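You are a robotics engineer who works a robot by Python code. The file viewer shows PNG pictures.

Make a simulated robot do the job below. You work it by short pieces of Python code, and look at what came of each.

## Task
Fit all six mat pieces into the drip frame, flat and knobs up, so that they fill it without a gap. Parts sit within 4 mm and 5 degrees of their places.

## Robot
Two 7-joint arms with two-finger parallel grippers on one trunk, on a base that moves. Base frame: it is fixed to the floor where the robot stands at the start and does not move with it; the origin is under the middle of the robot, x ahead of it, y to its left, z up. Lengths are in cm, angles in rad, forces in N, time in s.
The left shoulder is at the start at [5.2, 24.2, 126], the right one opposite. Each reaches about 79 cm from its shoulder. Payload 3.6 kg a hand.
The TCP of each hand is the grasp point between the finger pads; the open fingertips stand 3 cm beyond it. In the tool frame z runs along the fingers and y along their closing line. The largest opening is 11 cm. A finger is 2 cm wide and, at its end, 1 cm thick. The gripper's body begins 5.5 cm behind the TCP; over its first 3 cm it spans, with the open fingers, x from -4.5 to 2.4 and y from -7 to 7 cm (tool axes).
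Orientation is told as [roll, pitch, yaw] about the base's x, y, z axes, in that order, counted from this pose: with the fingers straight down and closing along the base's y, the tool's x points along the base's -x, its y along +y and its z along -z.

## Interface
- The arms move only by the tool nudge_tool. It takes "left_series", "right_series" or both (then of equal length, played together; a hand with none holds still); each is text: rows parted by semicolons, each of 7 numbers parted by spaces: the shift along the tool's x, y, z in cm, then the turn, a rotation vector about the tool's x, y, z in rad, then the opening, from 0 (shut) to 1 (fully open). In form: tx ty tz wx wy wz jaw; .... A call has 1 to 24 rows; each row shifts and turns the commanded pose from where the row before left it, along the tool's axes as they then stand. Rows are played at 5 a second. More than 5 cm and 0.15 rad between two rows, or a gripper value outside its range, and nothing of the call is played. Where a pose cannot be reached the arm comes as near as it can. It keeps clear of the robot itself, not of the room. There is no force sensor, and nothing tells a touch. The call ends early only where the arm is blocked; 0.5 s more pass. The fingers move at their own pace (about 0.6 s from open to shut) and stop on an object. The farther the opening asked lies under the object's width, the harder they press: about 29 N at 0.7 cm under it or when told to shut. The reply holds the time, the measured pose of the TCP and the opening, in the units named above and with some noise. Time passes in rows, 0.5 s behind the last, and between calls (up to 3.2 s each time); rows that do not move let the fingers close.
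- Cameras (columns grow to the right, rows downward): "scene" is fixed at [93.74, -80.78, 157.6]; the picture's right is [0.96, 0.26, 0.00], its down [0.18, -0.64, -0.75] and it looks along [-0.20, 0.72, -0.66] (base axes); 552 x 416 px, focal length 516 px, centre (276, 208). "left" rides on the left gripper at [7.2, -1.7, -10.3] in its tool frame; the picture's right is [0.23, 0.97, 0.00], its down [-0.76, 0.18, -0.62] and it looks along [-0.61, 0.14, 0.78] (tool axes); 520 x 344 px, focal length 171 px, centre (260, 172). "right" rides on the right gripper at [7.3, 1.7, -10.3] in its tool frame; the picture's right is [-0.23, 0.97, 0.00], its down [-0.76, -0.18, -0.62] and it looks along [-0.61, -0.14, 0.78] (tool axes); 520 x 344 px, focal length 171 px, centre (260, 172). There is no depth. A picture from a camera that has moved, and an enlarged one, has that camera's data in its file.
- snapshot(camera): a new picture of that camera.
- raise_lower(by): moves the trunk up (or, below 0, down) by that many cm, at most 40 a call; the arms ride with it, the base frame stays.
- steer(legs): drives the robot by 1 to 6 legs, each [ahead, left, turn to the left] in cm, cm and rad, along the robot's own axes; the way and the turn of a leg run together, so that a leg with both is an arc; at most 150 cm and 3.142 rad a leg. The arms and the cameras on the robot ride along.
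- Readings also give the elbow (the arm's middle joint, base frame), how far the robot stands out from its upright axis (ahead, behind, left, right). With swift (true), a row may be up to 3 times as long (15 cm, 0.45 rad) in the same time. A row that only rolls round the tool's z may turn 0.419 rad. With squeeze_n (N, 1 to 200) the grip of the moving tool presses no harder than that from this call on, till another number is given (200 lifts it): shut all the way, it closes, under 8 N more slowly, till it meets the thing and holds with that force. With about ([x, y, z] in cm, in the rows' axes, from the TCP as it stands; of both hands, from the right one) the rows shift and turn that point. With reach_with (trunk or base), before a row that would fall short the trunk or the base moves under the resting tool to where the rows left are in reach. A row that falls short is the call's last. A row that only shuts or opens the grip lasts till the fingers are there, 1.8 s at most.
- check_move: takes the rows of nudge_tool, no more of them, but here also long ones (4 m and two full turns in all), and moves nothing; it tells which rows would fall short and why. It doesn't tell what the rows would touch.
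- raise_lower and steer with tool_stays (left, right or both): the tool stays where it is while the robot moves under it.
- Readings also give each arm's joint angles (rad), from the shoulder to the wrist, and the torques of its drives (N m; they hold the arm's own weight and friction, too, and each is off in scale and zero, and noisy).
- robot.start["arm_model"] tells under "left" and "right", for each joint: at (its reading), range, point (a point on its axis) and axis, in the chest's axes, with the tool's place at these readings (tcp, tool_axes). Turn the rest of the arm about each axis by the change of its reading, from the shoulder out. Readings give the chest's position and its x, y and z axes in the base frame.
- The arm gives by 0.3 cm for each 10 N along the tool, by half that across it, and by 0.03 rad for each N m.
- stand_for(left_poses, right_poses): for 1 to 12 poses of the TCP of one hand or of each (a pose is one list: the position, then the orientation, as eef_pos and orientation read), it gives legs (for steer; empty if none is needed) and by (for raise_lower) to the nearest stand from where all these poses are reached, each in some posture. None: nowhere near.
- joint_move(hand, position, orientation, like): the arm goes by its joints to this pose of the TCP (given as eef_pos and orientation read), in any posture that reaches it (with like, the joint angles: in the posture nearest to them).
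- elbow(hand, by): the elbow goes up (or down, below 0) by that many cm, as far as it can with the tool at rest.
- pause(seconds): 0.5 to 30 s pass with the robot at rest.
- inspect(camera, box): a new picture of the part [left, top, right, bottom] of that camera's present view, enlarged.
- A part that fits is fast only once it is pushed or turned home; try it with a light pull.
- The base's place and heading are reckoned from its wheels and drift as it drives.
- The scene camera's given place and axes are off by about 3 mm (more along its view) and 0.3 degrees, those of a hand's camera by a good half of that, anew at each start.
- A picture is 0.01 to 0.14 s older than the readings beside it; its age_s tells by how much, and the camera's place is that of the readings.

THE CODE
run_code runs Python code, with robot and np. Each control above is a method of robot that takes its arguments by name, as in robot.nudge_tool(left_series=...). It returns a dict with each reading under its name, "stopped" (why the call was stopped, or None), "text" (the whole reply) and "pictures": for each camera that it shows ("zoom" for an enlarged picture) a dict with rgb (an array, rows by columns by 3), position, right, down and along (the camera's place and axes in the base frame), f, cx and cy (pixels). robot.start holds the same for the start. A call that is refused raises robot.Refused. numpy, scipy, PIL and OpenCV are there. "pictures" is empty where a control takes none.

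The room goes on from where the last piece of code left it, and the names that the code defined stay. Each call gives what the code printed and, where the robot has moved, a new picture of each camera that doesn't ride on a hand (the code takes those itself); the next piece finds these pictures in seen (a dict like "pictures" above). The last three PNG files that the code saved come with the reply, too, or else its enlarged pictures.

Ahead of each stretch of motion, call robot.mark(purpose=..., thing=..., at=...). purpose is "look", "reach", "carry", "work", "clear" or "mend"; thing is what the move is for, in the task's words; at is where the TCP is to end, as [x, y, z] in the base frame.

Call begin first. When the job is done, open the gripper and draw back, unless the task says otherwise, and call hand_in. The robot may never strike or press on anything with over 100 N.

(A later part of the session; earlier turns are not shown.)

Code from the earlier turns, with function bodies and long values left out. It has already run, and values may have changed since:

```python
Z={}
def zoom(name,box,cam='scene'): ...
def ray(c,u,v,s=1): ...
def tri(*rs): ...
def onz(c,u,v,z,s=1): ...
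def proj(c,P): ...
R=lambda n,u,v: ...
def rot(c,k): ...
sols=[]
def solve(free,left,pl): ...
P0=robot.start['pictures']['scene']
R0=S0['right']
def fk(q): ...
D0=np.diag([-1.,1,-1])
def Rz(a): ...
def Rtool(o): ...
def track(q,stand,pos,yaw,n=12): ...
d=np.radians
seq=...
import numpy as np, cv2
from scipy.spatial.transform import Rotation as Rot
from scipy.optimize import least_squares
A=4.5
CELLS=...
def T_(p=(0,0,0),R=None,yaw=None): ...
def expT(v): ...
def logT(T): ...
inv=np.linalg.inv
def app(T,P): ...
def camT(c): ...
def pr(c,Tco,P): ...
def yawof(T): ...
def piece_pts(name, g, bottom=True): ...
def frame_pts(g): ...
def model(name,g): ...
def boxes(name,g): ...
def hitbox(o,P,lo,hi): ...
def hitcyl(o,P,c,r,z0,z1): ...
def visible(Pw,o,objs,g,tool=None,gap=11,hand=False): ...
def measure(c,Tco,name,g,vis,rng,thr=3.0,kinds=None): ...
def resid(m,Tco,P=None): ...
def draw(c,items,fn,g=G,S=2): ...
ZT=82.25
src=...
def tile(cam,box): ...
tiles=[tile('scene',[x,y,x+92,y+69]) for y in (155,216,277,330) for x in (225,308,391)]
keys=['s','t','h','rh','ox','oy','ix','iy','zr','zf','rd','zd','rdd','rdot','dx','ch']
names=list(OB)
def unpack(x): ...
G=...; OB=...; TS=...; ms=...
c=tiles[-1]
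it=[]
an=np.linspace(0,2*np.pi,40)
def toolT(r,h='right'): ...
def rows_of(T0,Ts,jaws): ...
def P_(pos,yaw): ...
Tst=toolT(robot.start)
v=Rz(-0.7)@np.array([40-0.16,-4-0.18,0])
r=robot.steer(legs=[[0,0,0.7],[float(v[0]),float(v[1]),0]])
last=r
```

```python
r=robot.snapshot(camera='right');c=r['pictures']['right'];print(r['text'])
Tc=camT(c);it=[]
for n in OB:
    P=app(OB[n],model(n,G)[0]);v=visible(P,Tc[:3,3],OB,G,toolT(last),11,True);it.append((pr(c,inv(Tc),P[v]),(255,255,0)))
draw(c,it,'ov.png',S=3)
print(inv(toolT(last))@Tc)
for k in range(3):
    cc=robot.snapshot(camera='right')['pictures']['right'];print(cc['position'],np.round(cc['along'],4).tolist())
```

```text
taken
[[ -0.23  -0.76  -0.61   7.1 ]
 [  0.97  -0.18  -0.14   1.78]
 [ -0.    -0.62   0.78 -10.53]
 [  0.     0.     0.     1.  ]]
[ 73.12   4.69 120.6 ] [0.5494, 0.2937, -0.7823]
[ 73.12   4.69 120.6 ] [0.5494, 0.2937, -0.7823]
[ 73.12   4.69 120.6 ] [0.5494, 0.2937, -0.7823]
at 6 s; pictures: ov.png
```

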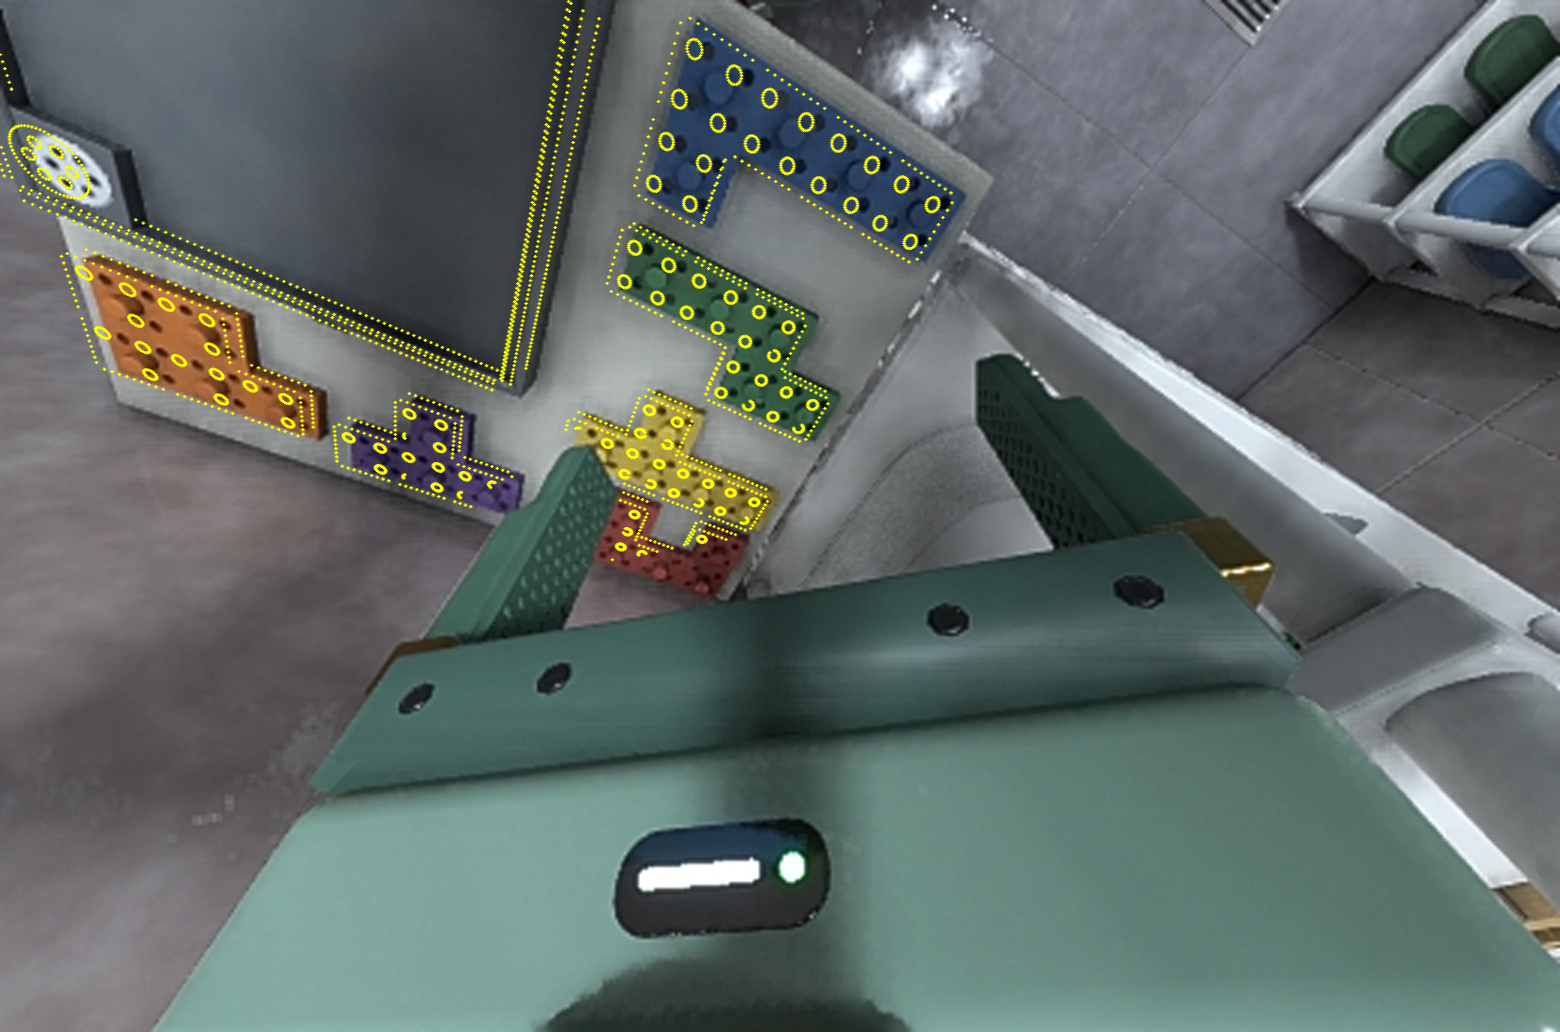

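```python
def handtiles(boxes):
    return [tile('right',b) for b in boxes]
def fitcam(pics,Tc,obs,rngs,tool_in_cam=None,gap=11,kinds=None,ret=False):
    for rng in rngs:
        ms=[];tool=None if tool_in_cam is None else Tc@tool_in_cam
        for n in obs:
            v=visible(app(OB[n],model(n,G)[0]),Tc[:3,3],OB,G,tool,gap,True)
            for c in pics:
                m=measure(c,inv(Tc)@OB[n],n,G,v,rng,kinds=kinds if kinds else ((0,2) if n=='frame' else (0,1,2)))
                if m: ms.append(m)
        f=lambda x:np.concatenate([resid(m,inv(Tc@expT(x))@OB[m['name']])*m['w'] for m in ms])
        fs=max(0.4,0.25*rng*np.median(np.concatenate([m['sc'] for m in ms])))
        s=least_squares(f,np.zeros(6),loss='cauchy',f_scale=fs,x_scale='jac');Tc=Tc@expT(s.x)
    print('fitcam n',len(s.fun),'med',round(np.median(abs(s.fun)),3))
    return (Tc,ms) if ret else Tc
XN=T_([7.3,1.7,-10.3],(inv(Tst)@camT(R0))[:3,:3])
Tc1B=camT(c);c1=c
Tc1=fitcam([c],Tc1B@T_([-0.9,-0.2,0]),list(OB),(0.7,0.5,0.3,0.2),inv(XN))
ht=handtiles([[0,0,130,86],[0,70,130,156],[110,0,240,86],[100,90,230,176],[200,0,330,86],[180,70,310,156],[170,120,300,206]])
Tc1,ms=fitcam(ht,Tc1,list(OB),(0.2,0.1,0.06),inv(XN),ret=True)
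WB=Tc1@inv(Tc1B);print(Tc1[:3,3]-Tc1B[:3,3],np.degrees(logT(WB)[3:]))
for k in (0,3):
    cc=ht[k];it=[]
    for n in OB:
        P=app(OB[n],model(n,G)[0]);v=visible(P,Tc1[:3,3],OB,G,Tc1@inv(XN),11,True);it.append((pr(cc,inv(Tc1),P[v]),(255,255,0)))
    draw(cc,it,'ov%d.png'%k,S=2)
```

```text
fitcam n 2533 med 0.145
fitcam n 3870 med 0.085
[ 0.27 -0.61  0.16] [-0.05 -0.04 -0.58]
at 6 s; pictures: ov0.png, ov3.png
```

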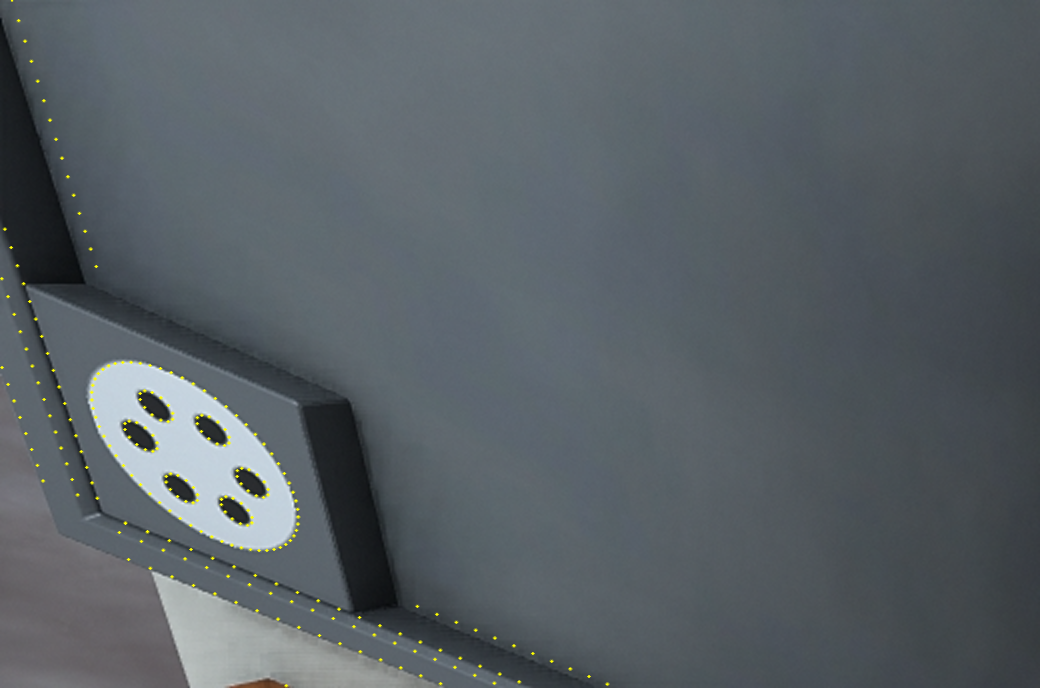

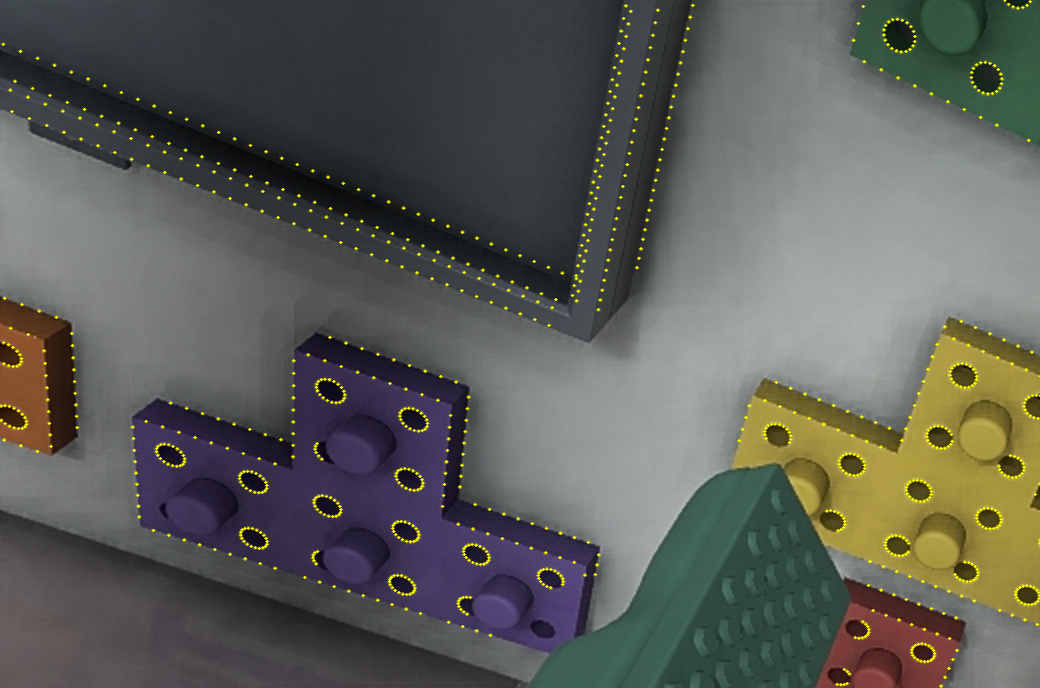

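```python
G['zf']=1.48
kf=['ox','oy','ix','iy','zr','zf','ch','zd','dx']
for rng in (0.1,0.06):
    ms=[]
    for pics,Tc,tool in ((tiles,TS,None),(ht,Tc1,Tc1@inv(XN))):
        v=visible(app(OB['frame'],model('frame',G)[0]),Tc[:3,3],OB,G,tool,11,True)
        for c in pics:
            m=measure(c,inv(Tc)@OB['frame'],'frame',G,v,rng,thr=2.0)
            if m: m['Tc']=Tc;ms.append(m)
    def un(x):
        g=dict(G);g.update({k:G[k]+x[i] for i,k in enumerate(kf)});return g,OB['frame']@T_([x[-3],x[-2],0],yaw=x[-1])
    def f(x):
        g,T=un(x);P=model('frame',g)[0];return np.concatenate([resid(m,inv(m['Tc'])@T,P)*m['w'] for m in ms])
    s=least_squares(f,np.zeros(len(kf)+3),loss='cauchy',f_scale=0.3,x_scale='jac');G,OB['frame']=un(s.x)
print({k:round(float(G[k]),3) for k in kf},OB['frame'][:3,3],np.degrees(yawof(OB['frame'])),np.median(abs(s.fun)))
tips=np.array([[x,y,3] for x in(1,-1) for y in (5.485,-5.485,6.485,-6.485)])
for nm,box in (('f1',[160,135,225,178]),('f2',[310,105,375,148])):
    cc=tile('right',box);Z[nm]=cc
    draw(cc,[(pr(cc,inv(XN),tips),(255,0,0))],nm+'.png');print(pr(cc,inv(XN),tips)*2)
```

```text
{'ox': 12.089, 'oy': 14.321, 'ix': 11.342, 'iy': 13.595, 'zr': 2.924, 'zf': 1.583, 'ch': 0.161, 'zd': 2.807, 'dx': 0.064} [ 85.71 -19.83  82.25] 1.1249839814887617 0.14106878922625343
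[[2621.41 -246.12]
 [ 596.37  187.92]
 [2828.99 -290.61]
 [ 432.02  223.14]
 [2621.1   101.85]
 [ 745.96  471.07]
 [2811.56   64.34]
 [ 592.4   501.31]]
[[  221.41   233.88]
 [-1803.63   667.92]
 [  428.99   189.39]
 [-1967.98   703.14]
 [  221.1    581.85]
 [-1654.04   951.07]
 [  411.56   544.34]
 [-1807.6    981.31]]
at 6 s; pictures: f1.png, f2.png
```

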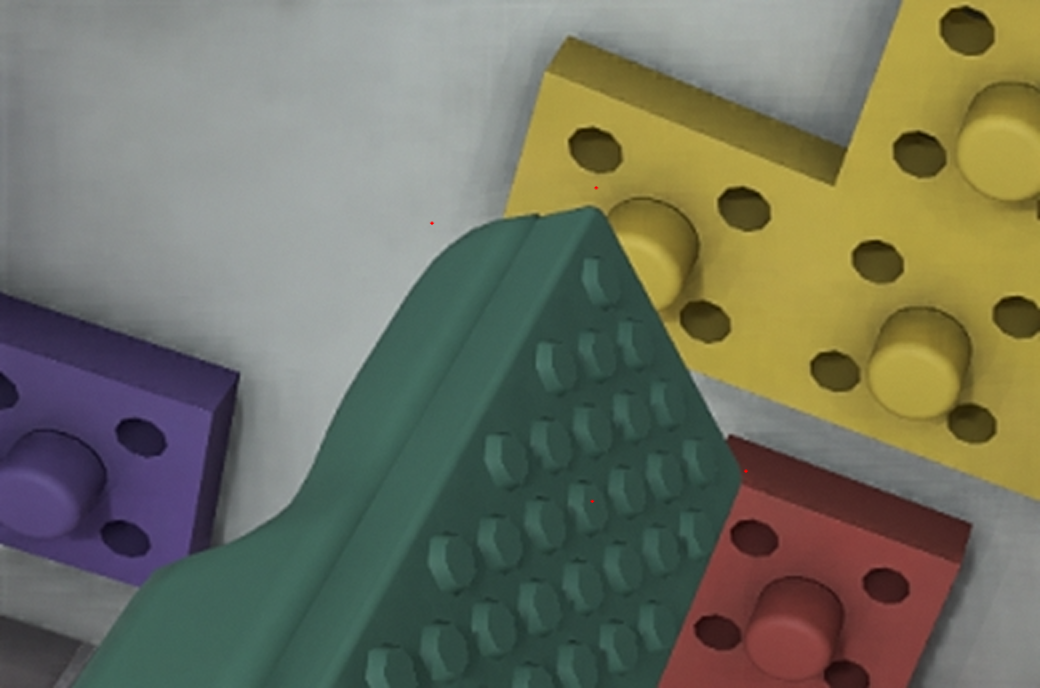

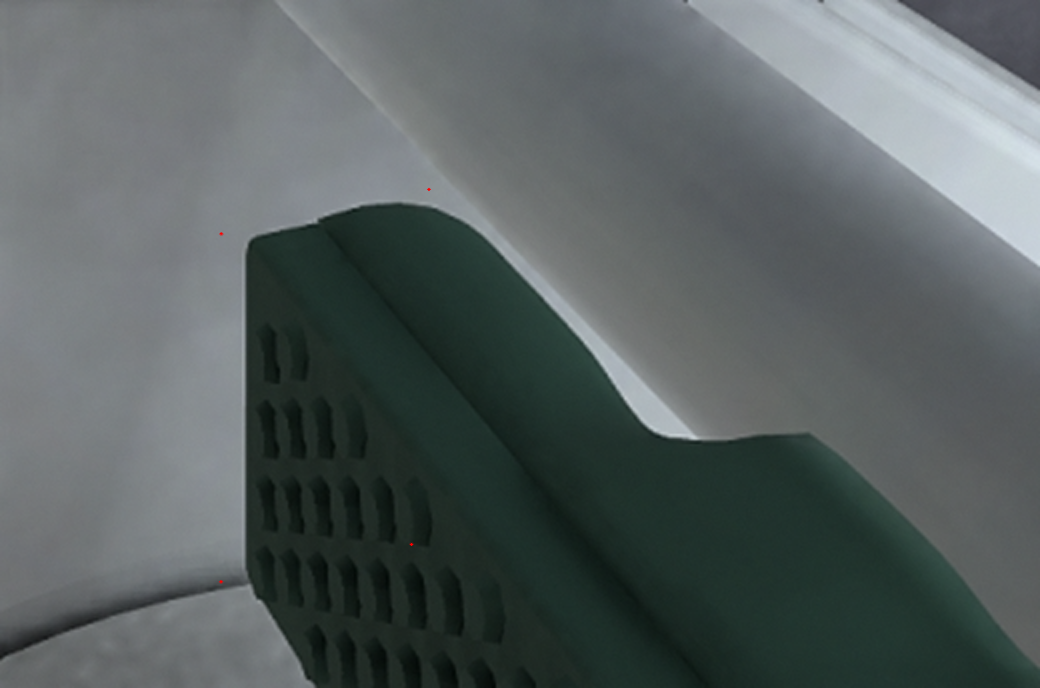

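```python
from scipy.spatial.transform import Slerp
X=XN.copy()
def toolB():
    return camT(robot.snapshot(camera='right')['pictures']['right'])@inv(X)
def toolW(): return WB@toolB()
def bez(C,s):
    C=[np.tile(np.array(c,float),(len(s),1)) for c in C]
    while len(C)>1: C=[a*(1-s[:,None])+b*s[:,None] for a,b in zip(C[:-1],C[1:])]
    return C[0]
def tyaw(T): return yawof(T@T_(R=D0))
def plan(T0,T1,mids,dyaw=None,win=(0,1),vmax=4.0,wmax=0.14,ease=2.5,nmin=2):
    s=np.linspace(0,1,600);Pp=bez([T0[:3,3]]+list(mids)+[T1[:3,3]],s)
    if dyaw is None: dyaw=(tyaw(T1)-tyaw(T0)+np.pi)%(2*np.pi)-np.pi
    else: dyaw=dyaw+((tyaw(T1)-tyaw(T0)-dyaw+np.pi)%(2*np.pi)-np.pi)
    u=np.clip((s-win[0])/(win[1]-win[0]),0,1);u=u*u*(3-2*u)
    res=Rot.from_matrix((Rz(dyaw)@T0[:3,:3]).T@T1[:3,:3]).as_rotvec()
    cost=np.maximum(np.linalg.norm(np.diff(Pp,axis=0),axis=1)/vmax,abs(np.diff(u))*abs(dyaw)/wmax)+1e-9
    L=np.r_[0,np.cumsum(cost)];n=max(nmin,int(np.ceil(L[-1]+ease)))
    w=np.minimum(1,np.minimum((np.arange(n)+0.8)/(ease*0.8+0.8),(n-np.arange(n)-0.4)/(ease+0.8)))
    while L[-1]/w.sum()*w.max()>1.0:
        n+=1;w=np.minimum(1,np.minimum((np.arange(n)+0.8)/(ease*0.8+0.8),(n-np.arange(n)-0.4)/(ease+0.8)))
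    ss=np.interp(np.cumsum(w)/w.sum()*L[-1],L,s);out=[]
    for a in ss:
        uu=np.interp(a,s,u);out.append(T_([np.interp(a,s,Pp[:,k]) for k in range(3)],Rz(dyaw*uu)@T0[:3,:3]@Rot.from_rotvec(res*uu).as_matrix()))
    return out
HANDP=np.array([[x,y,z] for x in(-2.4,2.4) for y in(-7,7) for z in(-5.5,-11)]+[[-4.5,y,z] for y in(-3,3) for z in(-5.5,-11)]+[[9.5,y,z] for y in(-1,4) for z in(-8,-13)]+[[5*np.cos(a),5*np.sin(a),z] for a in np.arange(8)*np.pi/4 for z in(-14,-24)])
def outline(n): return np.array([[i*A+a,j*A+b,0] for i,j in CELLS[n] for a in(-2.2,2.2) for b in(-2.2,2.2)])
def report(Ts,held=None,Th=None):
    H=np.vstack([app(T,HANDP) for T in Ts]);print('rows',len(Ts),'hand max x %.1f max y %.1f'%(H[:,0].max(),H[:,1].max()))
    if held:
        Q=np.array([app(T@Th,outline(held)) for T in Ts]);print(' piece max x %.1f max y %.1f'%(Q[...,0].max(),Q[...,1].max()),'under z',Q[...,2].min(1).round(1).tolist())
    print(' xy',[tuple(T[:2,3].round(0).astype(int).tolist()) for T in Ts])
def atB(T): return [round(float(a),1) for a in (inv(WB)@T)[:3,3]]
LOG=[]
def play(T0,Ts,jaws,**kw):
    global last
    if np.isscalar(jaws): jaws=[jaws]*len(Ts)
    r=robot.nudge_tool(right_series=rows_of(T0,Ts,jaws),**kw);last=r
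    print('t',r['time_s'],'stopped',r['stopped'],'gap',r['right_finger_gap'],'q',r['right_joint angles'],'elbow',r['right_elbow'],'chest z',r['chest position'][2])
    if r['stopped'] or 'short' in r['text']: print(r['text'])
    return r
def show(T): return 'pos %s rpy %s'%(np.round(T[:3,3],3).tolist(),np.round(np.degrees(Rot.from_matrix(T[:3,:3]@D0).as_euler('xyz')),2).tolist())
def graspT(n,cell,yaw,up=0.2):
    return P_(app(OB[n],[cell[0]*A,cell[1]*A,G['t']+up+3]),yaw)
T0=toolW();Tg=graspT('yellow',(1,1),d(1.1));Tp=T_([0,0,2.5])@Tg
Ts=plan(T0,Tp,[T0[:3,3]+[8,-2,-4],Tp[:3,3]+[-2,0,9]],win=(0,0.85));report(Ts)
print(robot.check_move(right_series=rows_of(T0,Ts,[0.3]*len(Ts)))['text'])
robot.mark(purpose='reach',thing='yellow mat piece',at=atB(Tg))
jw=np.clip(np.linspace(1,0.28,len(Ts)-3)[1:],0.28,1).tolist()+[0.28]*4
play(T0,Ts,jw)
print(show(Tp));print(show(toolW()))
```

```text
rows 11 hand max x 105.3 max y 14.2
 xy [(81, 7), (83, 7), (86, 6), (89, 6), (92, 6), (94, 6), (96, 6), (98, 6), (100, 6), (100, 6), (100, 6)]
every row is in reach
t 8.7 stopped None gap 3.11 q [1.321, 0.805, -1.627, 1.361, -2.169, 1.463, -2.276] elbow [90.2, -18.67, 118.25] chest z 126.14
pos [100.286, 5.701, 89.132] rpy [0.0, 0.0, 1.1]
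pos [100.374, 5.631, 89.091] rpy [-0.18, 0.01, 0.96]
at 9 s; pictures: scene
```

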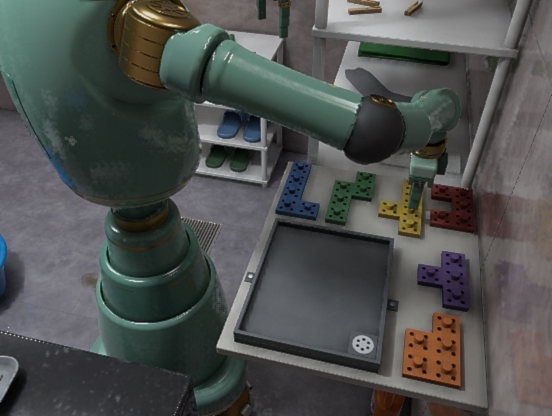

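```python
c2=robot.snapshot(camera='right')['pictures']['right'];Tc2B=camT(c2)
ht2=handtiles([[x,y,x+174,y+115] for x in (0,173,346) for y in (0,105)])
Tc2=fitcam(ht2,WB@Tc2B,list(OB),(0.25,0.12,0.06),inv(X),gap=3.1)
print('pred',(WB@Tc2B)[:3,3],'fit',Tc2[:3,3],np.degrees(logT(Tc2@inv(WB@Tc2B))[3:]))
Tw=Tc2@inv(X);print(show(Tw))
def tippts(gap): return np.array([[x,y,3] for x in(1,-1) for y in (gap/2,-gap/2,gap/2+1,-gap/2-1)])
u=pr(P0,inv(TS),Tw[:3,3]+[0,0,-2])
cs=tile('scene',[u[0]-30,u[1]-22,u[0]+30,u[1]+23])
draw(cs,[(pr(cs,inv(TS),app(Tw,tippts(3.11))),(255,0,0))],'s.png');print(pr(cs,inv(TS),app(Tw,tippts(3.11)))*2)
ch=tile('right',[200,105,320,184]);draw(ch,[(pr(ch,inv(X),tippts(3.11)),(255,0,0))],'h.png');print(pr(ch,inv(X),tippts(3.11))*2)
draw(c2,[],'h0.png')
```

```text
fitcam n 1176 med 0.125
pred [93.05  7.24 99.39] fit [92.9   7.41 99.43] [0.01 0.12 0.  ]
pos [100.206, 5.806, 89.123] rpy [-0.16, 0.13, 0.96]
[[472.78 374.64]
 [456.09 546.59]
 [478.   320.83]
 [450.58 603.43]
 [648.76 403.09]
 [635.72 576.22]
 [652.84 348.92]
 [631.41 633.45]]
[[652.92 218.54]
 [342.79 285.01]
 [756.74 196.29]
 [246.97 305.55]
 [685.86 393.16]
 [398.58 449.73]
 [781.73 374.28]
 [309.54 467.26]]
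at 9 s; pictures: s.png, h.png, h0.png
```

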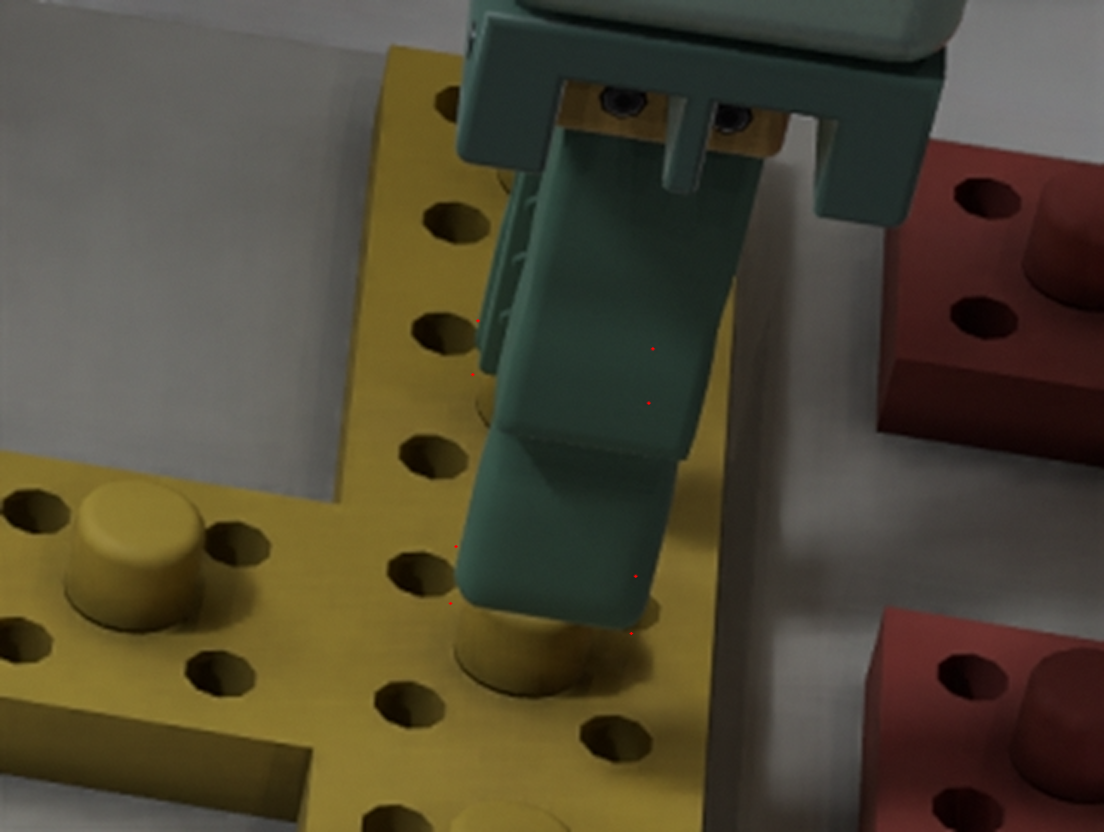

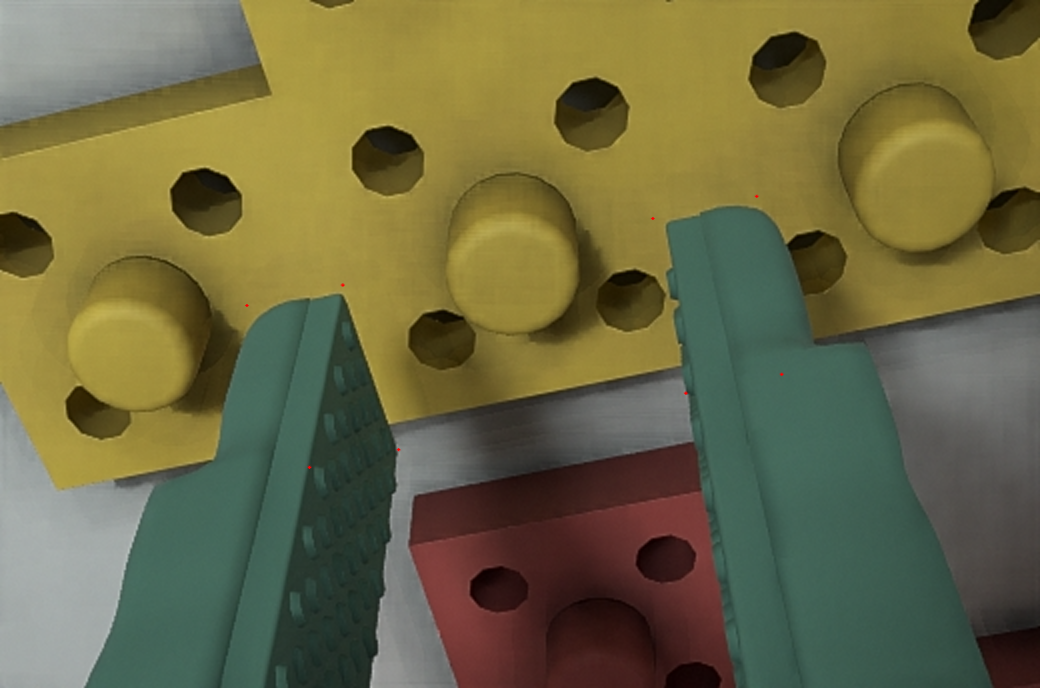

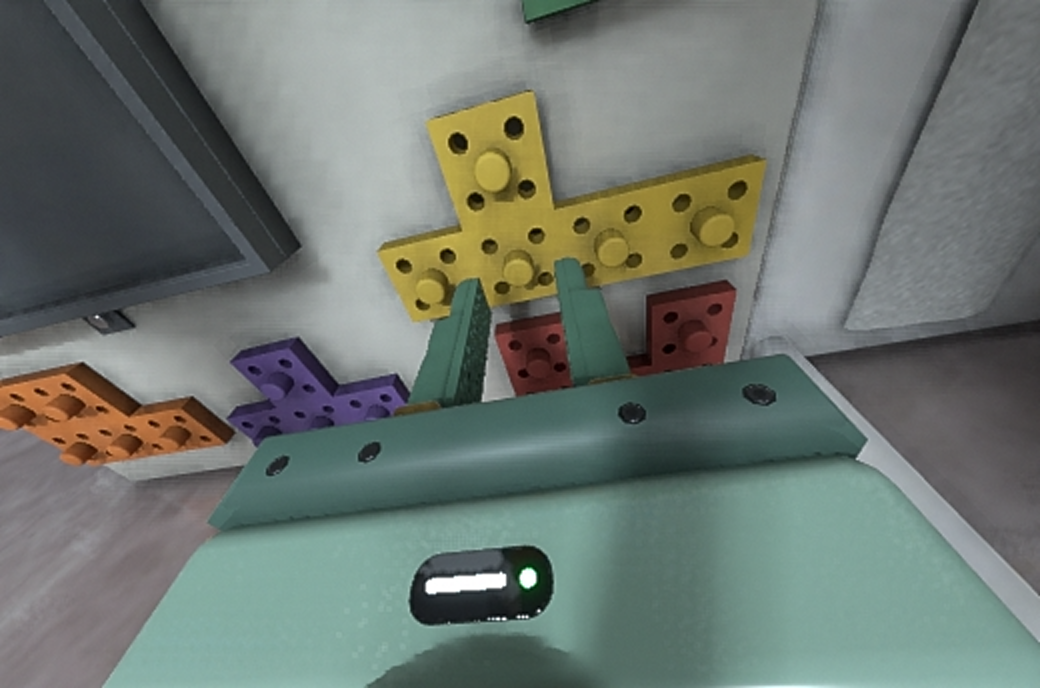

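```python
X=T_([7.37,1.64,-10.3],XN[:3,:3])
Tcur=Tc2@inv(X);WB=Tc2@inv(Tc2B)
def line(T0,T1,fr):
    v=Rot.from_matrix(T0[:3,:3].T@T1[:3,:3]).as_rotvec()
    return [T_(T0[:3,3]+(T1[:3,3]-T0[:3,3])*f,T0[:3,:3]@Rot.from_rotvec(v*f).as_matrix()) for f in fr]
Ts=line(Tcur,Tg,[0.45,0.85,1,1,1])
play(Tcur,Ts,[0.28,0.28,0.28,0.28,0]);Tcur=Tg
def scenetiles(Pw,maxn=6):
    u=pr(P0,inv(TS),Pw);lo=u.min(0)-3;hi=u.max(0)+3
    nx=int(np.ceil((hi[0]-lo[0])/92));ny=int(np.ceil((hi[1]-lo[1])/69));out=[]
    for i in range(nx):
        for j in range(ny):
            cx=lo[0]+(i+.5)*(hi[0]-lo[0])/nx;cy=lo[1]+(j+.5)*(hi[1]-lo[1])/ny
            x=int(np.clip(cx-46,0,552-92));y=int(np.clip(cy-34.5,0,416-69));out.append(tile('scene',[x,y,x+92,y+69]))
    return out
def joint_fit(free,Tc,hp,sp,gap,rngs=(0.4,0.25,0.12,0.06),held=None,flat=()):
    # free objects (6 dof, or 3 dof if in flat) and the hand camera's pose, from hand tiles and scene tiles
    for rng in rngs:
        ms=[];tool=Tc@inv(X)
        for n in OB:
            Pw=app(OB[n],model(n,G)[0]);kinds=(0,2) if n=='frame' else ((0,1,2) if n not in PLACED else (2,))
            v=visible(Pw,Tc[:3,3],OB,G,tool,gap,True)
            for c in hp:
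                m=measure(c,inv(Tc)@OB[n],n,G,v,rng,kinds=kinds)
                if m: m['hand']=True;ms.append(m)
            if n in free:
                v=visible(Pw,TS[:3,3],OB,G,tool,gap,False)
                for c in sp:
                    m=measure(c,inv(TS)@OB[n],n,G,v,rng,kinds=kinds)
                    if m: m['hand']=False;ms.append(m)
        def un(x):
            ob=dict(OB)
            for i,n in enumerate(free):
                y=x[6+6*i:12+6*i].copy()
                if n in flat: y[2:5]=0
                ob[n]=OB[n]@expT(y)
            return Tc@expT(x[:6]),ob
        TSi=inv(TS)
        def f(x):
            T,ob=un(x);Ti=inv(T)
            return np.concatenate([resid(m,(Ti if m['hand'] else TSi)@ob[m['name']])*m['w'] for m in ms]+[x*0.05])
        fs=max(0.3,0.2*rng*np.median(np.concatenate([m['sc'] for m in ms])))
        s=least_squares(f,np.zeros(6+6*len(free)),loss='cauchy',f_scale=fs,x_scale='jac',max_nfev=25);Tc,ob=un(s.x);OB.update(ob)
    st={}
    for m in ms: st.setdefault((m['name'],'h' if m['hand'] else 's'),[]).append(resid(m,inv(Tc if m['hand'] else TS)@OB[m['name']]))
    print(' fit',{k[0][:3]+k[1]:(len(np.concatenate(v)),round(float(np.median(abs(np.concatenate(v)))),2)) for k,v in st.items()})
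    return Tc,ms
PLACED=[]
def look(free,rngs=(0.4,0.25,0.12,0.06),flat=(),pic=True,Tguess=None):
    global Tcur,HP,SP,MS,CH,TcB
    CH=robot.snapshot(camera='right')['pictures']['right'];TcB=camT(CH)
    HP=handtiles([[x,y,x+174,y+115] for x in (0,173,346) for y in (0,105)])
    SP=scenetiles(np.vstack([app(OB[n],outline(n)+[0,0,0.6]) for n in free])) if free else []
    gap=max(last['right_finger_gap'],1.5)
    Tc,MS=joint_fit(list(free),(Tcur if Tguess is None else Tguess)@X,HP,SP,gap,rngs,flat=flat)
    T=Tc@inv(X);print(' tool',show(T),'| vs expected',np.round(T[:3,3]-Tcur[:3,3],2),'| vs reading',np.round(T[:3,3]-(WB@TcB@inv(X))[:3,3],2));Tcur=T
    for n in free: print(' ',n,np.round(OB[n][:3,3],3).tolist(),np.round(np.degrees(Rot.from_matrix(OB[n][:3,:3]).as_euler('xyz')),2).tolist())
    if pic:
        it=[]
        for n in OB:
            Pw=app(OB[n],model(n,G)[0]);K=model(n,G)[3];v=visible(Pw,Tc[:3,3],OB,G,T,gap,True)&(K==0);it.append((pr(CH,inv(Tc),Pw[v]),(255,255,255)))
        draw(CH,it,'hand.png')
look(['yellow'],(0.25,0.12,0.06))
TH=inv(Tcur)@OB['yellow'];print('knob in tool',app(TH,[A,A,G['t']]))
```

```text
t 10.1 stopped None gap 1.33 q [1.272, 0.78, -1.623, 1.309, -2.164, 1.401, -2.281] elbow [89.83, -18.32, 116.69] chest z 126.14
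 fit {'greh': (1, 0.42), 'yelh': (444, 0.28), 'yels': (254, 0.09), 'redh': (69, 0.14), 'purh': (116, 0.06), 'orah': (59, 0.11), 'frah': (52, 0.21)}
 tool pos [100.314, 5.762, 86.686] rpy [0.14, 0.04, 1.29] | vs expected [0.03 0.06 0.05] | vs reading [ 0.12  0.16 -0.05]
  yellow [95.879, 1.163, 82.245] [0.01, -0.04, 1.13]
knob in tool [ 0.02 -0.02  3.25]
at 10 s; pictures: scene, hand.png
```

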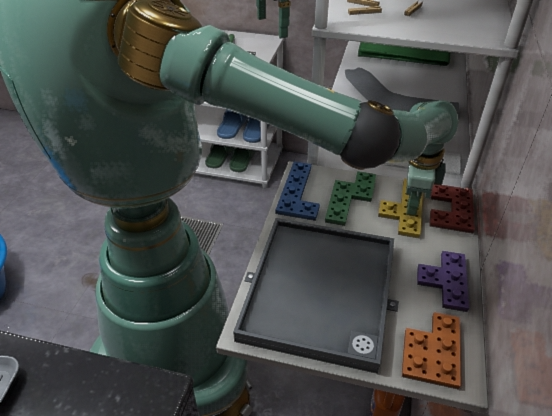

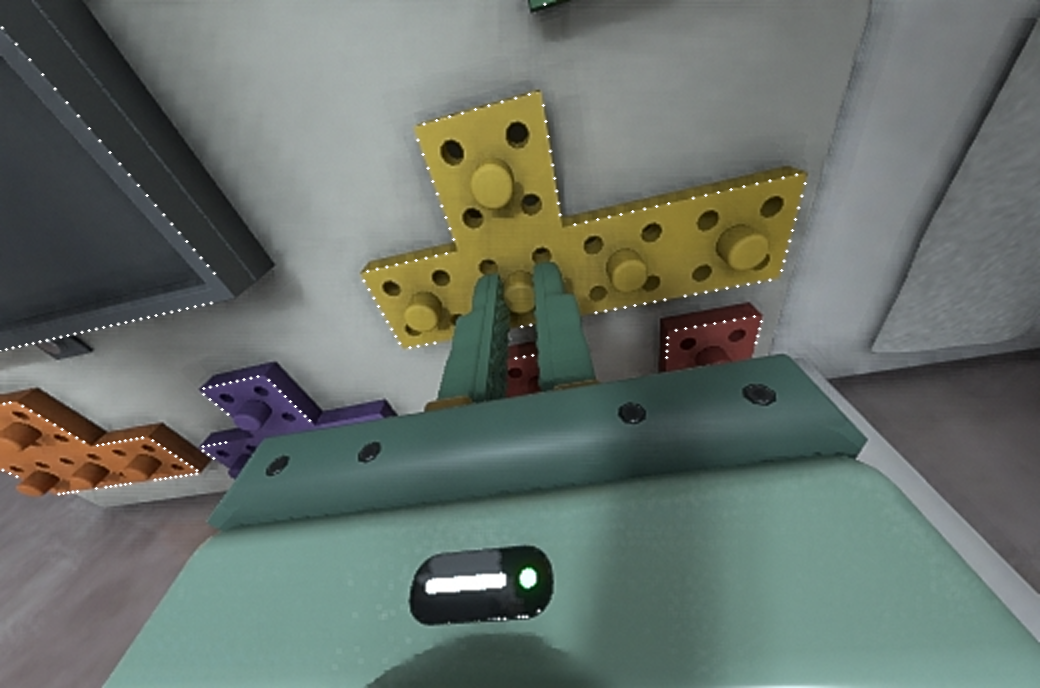

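```python
SOL={'yellow':(3,(0,1)),'red':(3,(2,2)),'orange':(2,(1,3)),'green':(2,(4,5)),'purple':(1,(3,3)),'blue':(3,(0,5))}
for n,(k,o) in SOL.items():
    assert sorted((a+o[0],b+o[1]) for a,b in rot(CELLS[n],k))==sorted(sols[0][n][1]),n
BIAS={'yellow':(0,-0.05),'red':(0.03,-0.03),'orange':(-0.04,-0.03),'green':(0.04,0.0),'purple':(0,-0.02),'blue':(-0.03,0.04)}
def target(n,up=0):
    k,o=SOL[n];b=BIAS[n]
    return OB['frame']@T_([(o[0]-2)*A+b[0],(o[1]-2.5)*A+b[1],G['zf']+up],yaw=k*np.pi/2)
Th=target('yellow',2.3)@inv(TH)
p0=Tcur[:3,3];p1=Th[:3,3]
Ts=plan(Tcur,Th,[p0+[0,0,9],p0+[-2,-3,9],p1+[2,3,6],p1+[0,0,6]],dyaw=d(-90),win=(0.12,0.9),vmax=3.8);report(Ts,'yellow',TH)
print(robot.check_move(right_series=rows_of(Tcur,Ts,[0]*len(Ts)))['text'])
robot.mark(purpose='carry',thing='yellow mat piece',at=atB(target('yellow')@inv(TH)))
play(Tcur,Ts,0);Tcur=Th
Tr=toolW();print(show(Th),show(Tr))
OB['yellow']=Tr@TH
c=robot.snapshot(camera='right')['pictures']['right'];it=[];Tc=Tr@X
for n in OB:
    Pw=app(OB[n],model(n,G)[0]);K=model(n,G)[3];v=visible(Pw,Tc[:3,3],OB,G,Tr,1.5,True)&(K==0);it.append((pr(c,inv(Tc),Pw[v]),(255,255,255)))
draw(c,it,'hand.png')
```

```text
rows 17 hand max x 105.3 max y 12.8
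 piece max x 102.6 max y 17.0 under z [83.3, 85.6, 88.3, 89.6, 90.3, 90.7, 91.0, 91.2, 91.3, 91.3, 91.3, 91.1, 90.8, 90.1, 88.5, 86.8, 86.1]
 xy [(100, 6), (100, 5), (99, 3), (97, 0), (96, -3), (94, -6), (93, -9), (91, -12), (90, -14), (89, -17), (87, -20), (86, -23), (84, -26), (83, -29), (82, -31), (81, -31), (81, -31)]
every row is in reach
t 13.8 stopped None gap 1.33 q [1.222, 2.063, -2.037, 2.288, -2.302, 0.939, -0.766] elbow [70.17, -47.67, 130.32] chest z 126.21
pos [81.445, -31.244, 90.57] rpy [0.13, 0.08, -88.71] pos [81.414, -31.768, 90.725] rpy [0.09, 0.37, -88.56]
at 14 s; pictures: scene, hand.png
```

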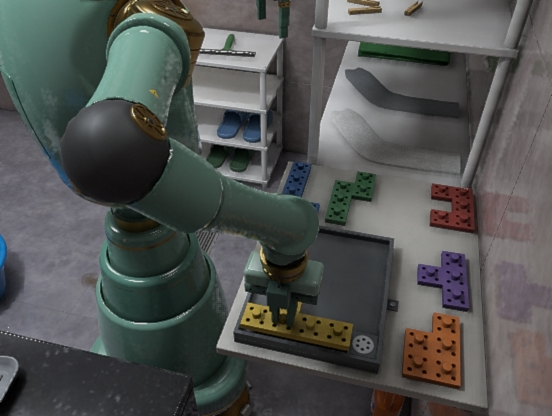

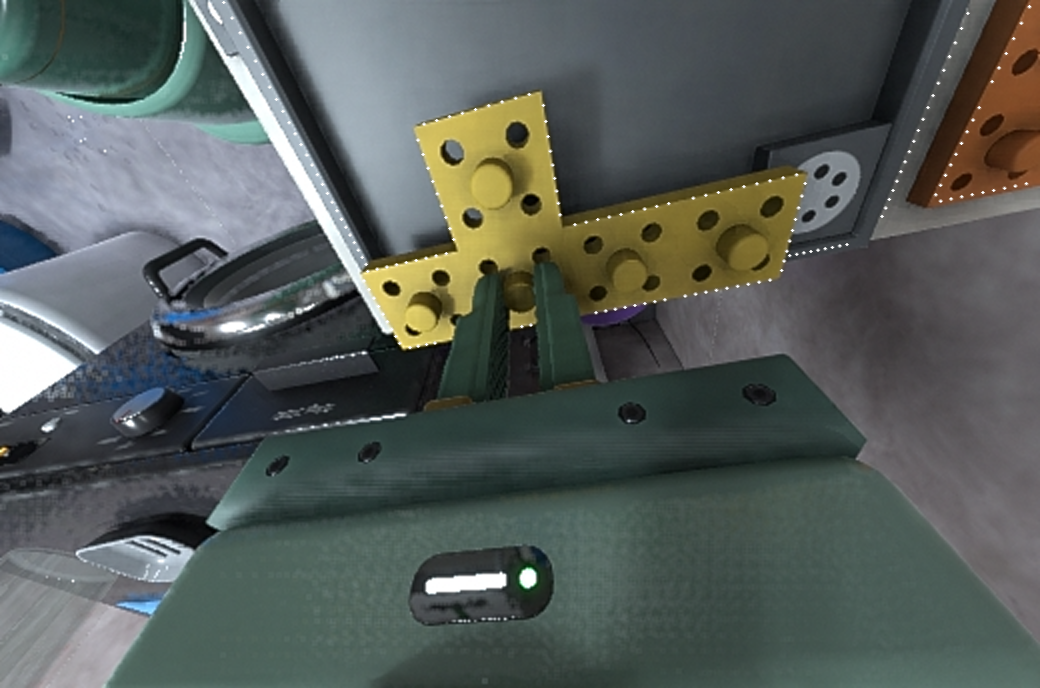

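```python
OB['yellow']=Th@TH
look(['yellow'],(0.6,0.35,0.2,0.1,0.06))
def err(n,up=0):
    Tt=target(n,up);E=inv(OB['frame'])
    dlt=app(E@OB[n],outline(n))-app(E@Tt,outline(n))
    print(' off target: mean',dlt.mean(0).round(3).tolist(),'x',dlt[:,0].min().round(3),dlt[:,0].max().round(3),'y',dlt[:,1].min().round(3),dlt[:,1].max().round(3),'z',dlt[:,2].min().round(3),dlt[:,2].max().round(3))
np.set_printoptions(precision=3)
err('yellow')
TH2=inv(Tcur)@OB['yellow'];print(logT(inv(TH)@TH2))
print(last['robot x, y, heading'],last['right_eef_pos'],last['chest position'])
for k,c in enumerate([HP[2],HP[0]]):
    it=[];Tc=Tcur@X
    for n in OB:
        Pw=app(OB[n],model(n,G)[0]);v=visible(Pw,Tc[:3,3],OB,G,Tcur,1.5,True);it.append((pr(c,inv(Tc),Pw[v]),(255,0,0)))
    draw(c,it,'h%d.png'%k)
```

```text
fit {'yelh': (442, 0.26), 'yels': (418, 0.16), 'orah': (103, 0.22), 'frah': (162, 0.18)}
 tool pos [81.71, -31.595, 90.524] rpy [0.16, 0.42, -88.58] | vs expected [ 0.26 -0.35 -0.05] | vs reading [ 0.3   0.17 -0.2 ]
  yellow [77.101, -27.133, 86.13] [0.0, 0.41, -88.73]
 off target: mean [0.258, -0.318, 2.271] x 0.244 0.265 y -0.339 -0.295 z 2.249 2.312
[-0.006 -0.001  0.019 -0.001  0.001  0.   ]
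[40.18, -3.72, 0.72] [81.53, -31.09, 90.19] [42.6, -1.39, 126.21]
at 14 s; pictures: hand.png, h0.png, h1.png
```

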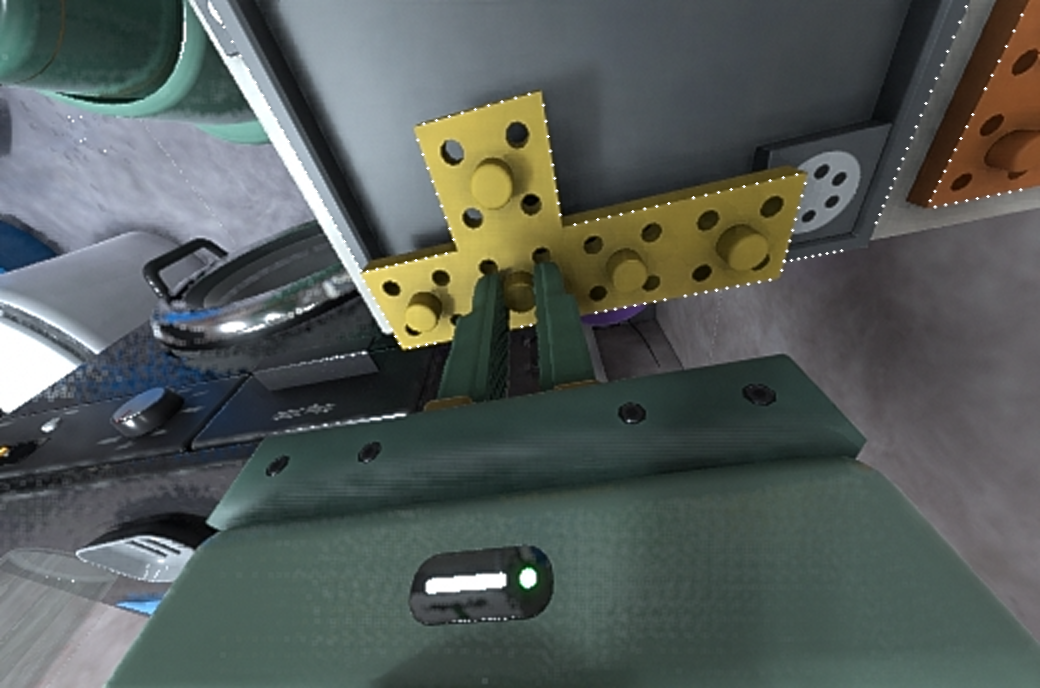

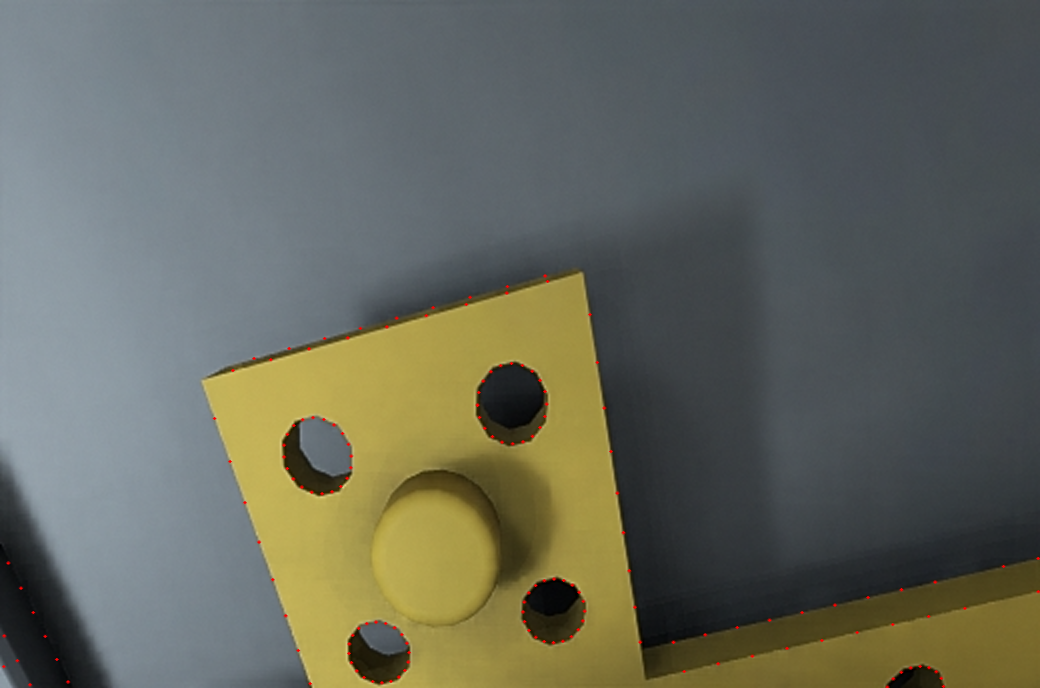

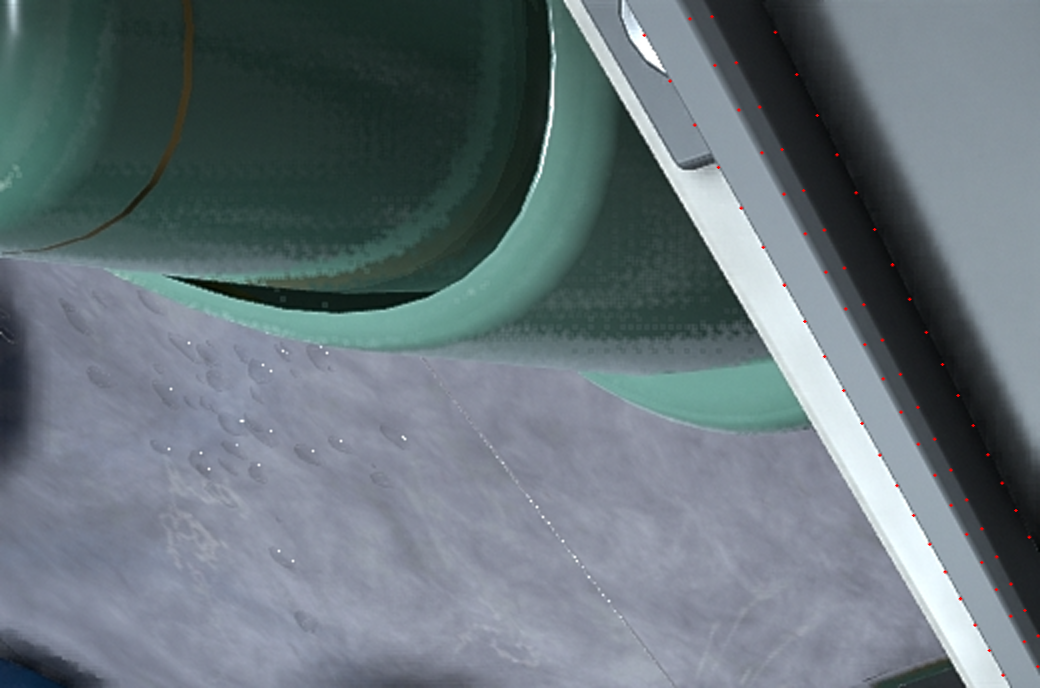

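```python
G0=dict(G)
src=src.replace("(i_,g['zr']-g['ch'],4,-n)","(i_,g['zr']-g['cz'],4,-n)").replace("z-g['ch']]","z-g['cz']]")
open('vis.py','w').write(src);exec(src);G=G0;G['cz']=0.25;G['ch']=0.22
G['oy']=G['ox']+2.25;G['iy']=G['ix']+2.25
OBstart=dict(OB);OBstart['yellow']=T_([95.87,1.11,ZT],yaw=d(1.11))
VIEWS=[dict(pics=tiles,Tc=TS,ob=OBstart,gap=None),dict(pics=ht,Tc=Tc1,ob=OBstart,gap=11),dict(pics=ht2,Tc=Tc2,ob=OBstart,gap=3.1),dict(pics=HP,Tc=Tcur@X,ob=dict(OB),gap=1.5)]
def refine_frame(rngs=(0.1,0.06,0.05)):
    global G
    kf=['ox','ix','zr','zf','ch','cz','zd','dx']
    for rng in rngs:
        ms=[]
        for vi,V in enumerate(VIEWS):
            ob=dict(V['ob']);ob['frame']=OB['frame'];Tc=V['Tc'];tool=None if V['gap'] is None else Tc@inv(X)
            for n in ob:
                if n!='frame' and vi==0: continue
                v=visible(app(ob[n],model(n,G)[0]),Tc[:3,3],ob,G,tool,V['gap'] or 0,True)
                for c in V['pics']:
                    m=measure(c,inv(Tc)@ob[n],n,G,v,rng,thr=2.0)
                    if m: m['vi']=vi;m['T']=ob[n];ms.append(m)
        def un(x):
            g=dict(G);g.update({k:G[k]+x[i] for i,k in enumerate(kf)});g['oy']=g['ox']+2.25;g['iy']=g['ix']+2.25;k=len(kf)
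            return g,OB['frame']@T_([x[k],x[k+1],0],yaw=x[k+2]),[inv(TS)]+[inv(V['Tc']@expT(x[k+3+6*i:k+9+6*i])) for i,V in enumerate(VIEWS[1:])]
        def f(x):
            g,T,Ci=un(x);P=model('frame',g)[0]
            return np.concatenate([(resid(m,Ci[m['vi']]@T,P) if m['name']=='frame' else resid(m,Ci[m['vi']]@m['T']))*m['w'] for m in ms])
        s=least_squares(f,np.zeros(len(kf)+3+6*(len(VIEWS)-1)),loss='cauchy',f_scale=0.3,x_scale='jac',max_nfev=20);G,OB['frame'],Ci=un(s.x)
        for V,C in zip(VIEWS[1:],Ci[1:]): V['Tc']=inv(C)
    print({k:round(float(G[k]),3) for k in kf},OB['frame'][:3,3],np.degrees(yawof(OB['frame'])),np.median(abs(s.fun)))
    P,Tn,N,K=model('frame',G)
    for vi in range(len(VIEWS)):
        out=[]
        for side,nm in enumerate(['+x','-x','+y','-y']):
            for k in (0,1,3,4,5):
                rr=[]
                for m in ms:
                    if m['vi']==vi and m['name']=='frame':
                        sel=(m['idx']//350==side)&(m['K']==k);Tco=Ci[vi]@OB['frame']
                        sens=((pr(m['c'],Tco,P[m['idx']]+0.01*N[m['idx']])-pr(m['c'],Tco,P[m['idx']]))*m['n']).sum(1)/0.01
                        rr+=list((-resid(m,Tco,P)/sens)[sel])
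                if len(rr)>8: out.append('%s k%d n%d %.3f'%(nm,k,len(rr),np.median(rr)))
        print(vi,' | '.join(out))
refine_frame()
look(['yellow'],(0.12,0.06),pic=False);err('yellow')
draw(SP[0],[],'s0.png')
```

```text
{'ox': 12.084, 'ix': 11.343, 'zr': 2.933, 'zf': 1.588, 'ch': 0.161, 'cz': 0.168, 'zd': 2.811, 'dx': 0.064} [ 85.712 -19.832  82.25 ] 1.1236115232665682 0.1089639907554599
0 +x k0 n95 0.001 | +x k5 n82 0.006 | -x k0 n76 0.003 | -x k5 n77 -0.001 | +y k0 n94 0.037 | +y k3 n75 -0.001 | +y k4 n82 0.005 | +y k5 n87 0.006 | -y k0 n104 -0.002 | -y k1 n80 -0.018 | -y k5 n96 -0.007
1 +x k0 n97 0.041 | +x k3 n84 0.000 | +x k4 n96 -0.007 | +x k5 n96 0.022 | +y k0 n82 -0.026 | +y k5 n75 -0.014 | -y k3 n12 0.007 | -y k4 n15 -0.021 | -y k5 n12 -0.002
2 +x k0 n39 0.004 | +x k5 n29 0.003 | +y k0 n27 0.003 | +y k1 n29 -0.030
3 +x k0 n21 0.043 | +x k3 n10 -0.011 | +x k4 n22 -0.025 | +x k5 n22 0.009 | -x k0 n28 0.003 | -x k3 n26 0.035 | -x k4 n25 0.010 | -x k5 n25 -0.029 | -y k0 n9 0.003
 fit {'yelh': (442, 0.26), 'yels': (416, 0.16), 'orah': (103, 0.2), 'frah': (163, 0.16)}
 tool pos [81.711, -31.597, 90.527] rpy [0.16, 0.4, -88.58] | vs expected [ 0. -0.  0.] | vs reading [ 0.3   0.17 -0.2 ]
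  yellow [77.101, -27.137, 86.134] [-0.01, 0.4, -88.73]
 off target: mean [0.257, -0.319, 2.27] x 0.242 0.265 y -0.34 -0.294 z 2.247 2.31
at 14 s; pictures: s0.png
```

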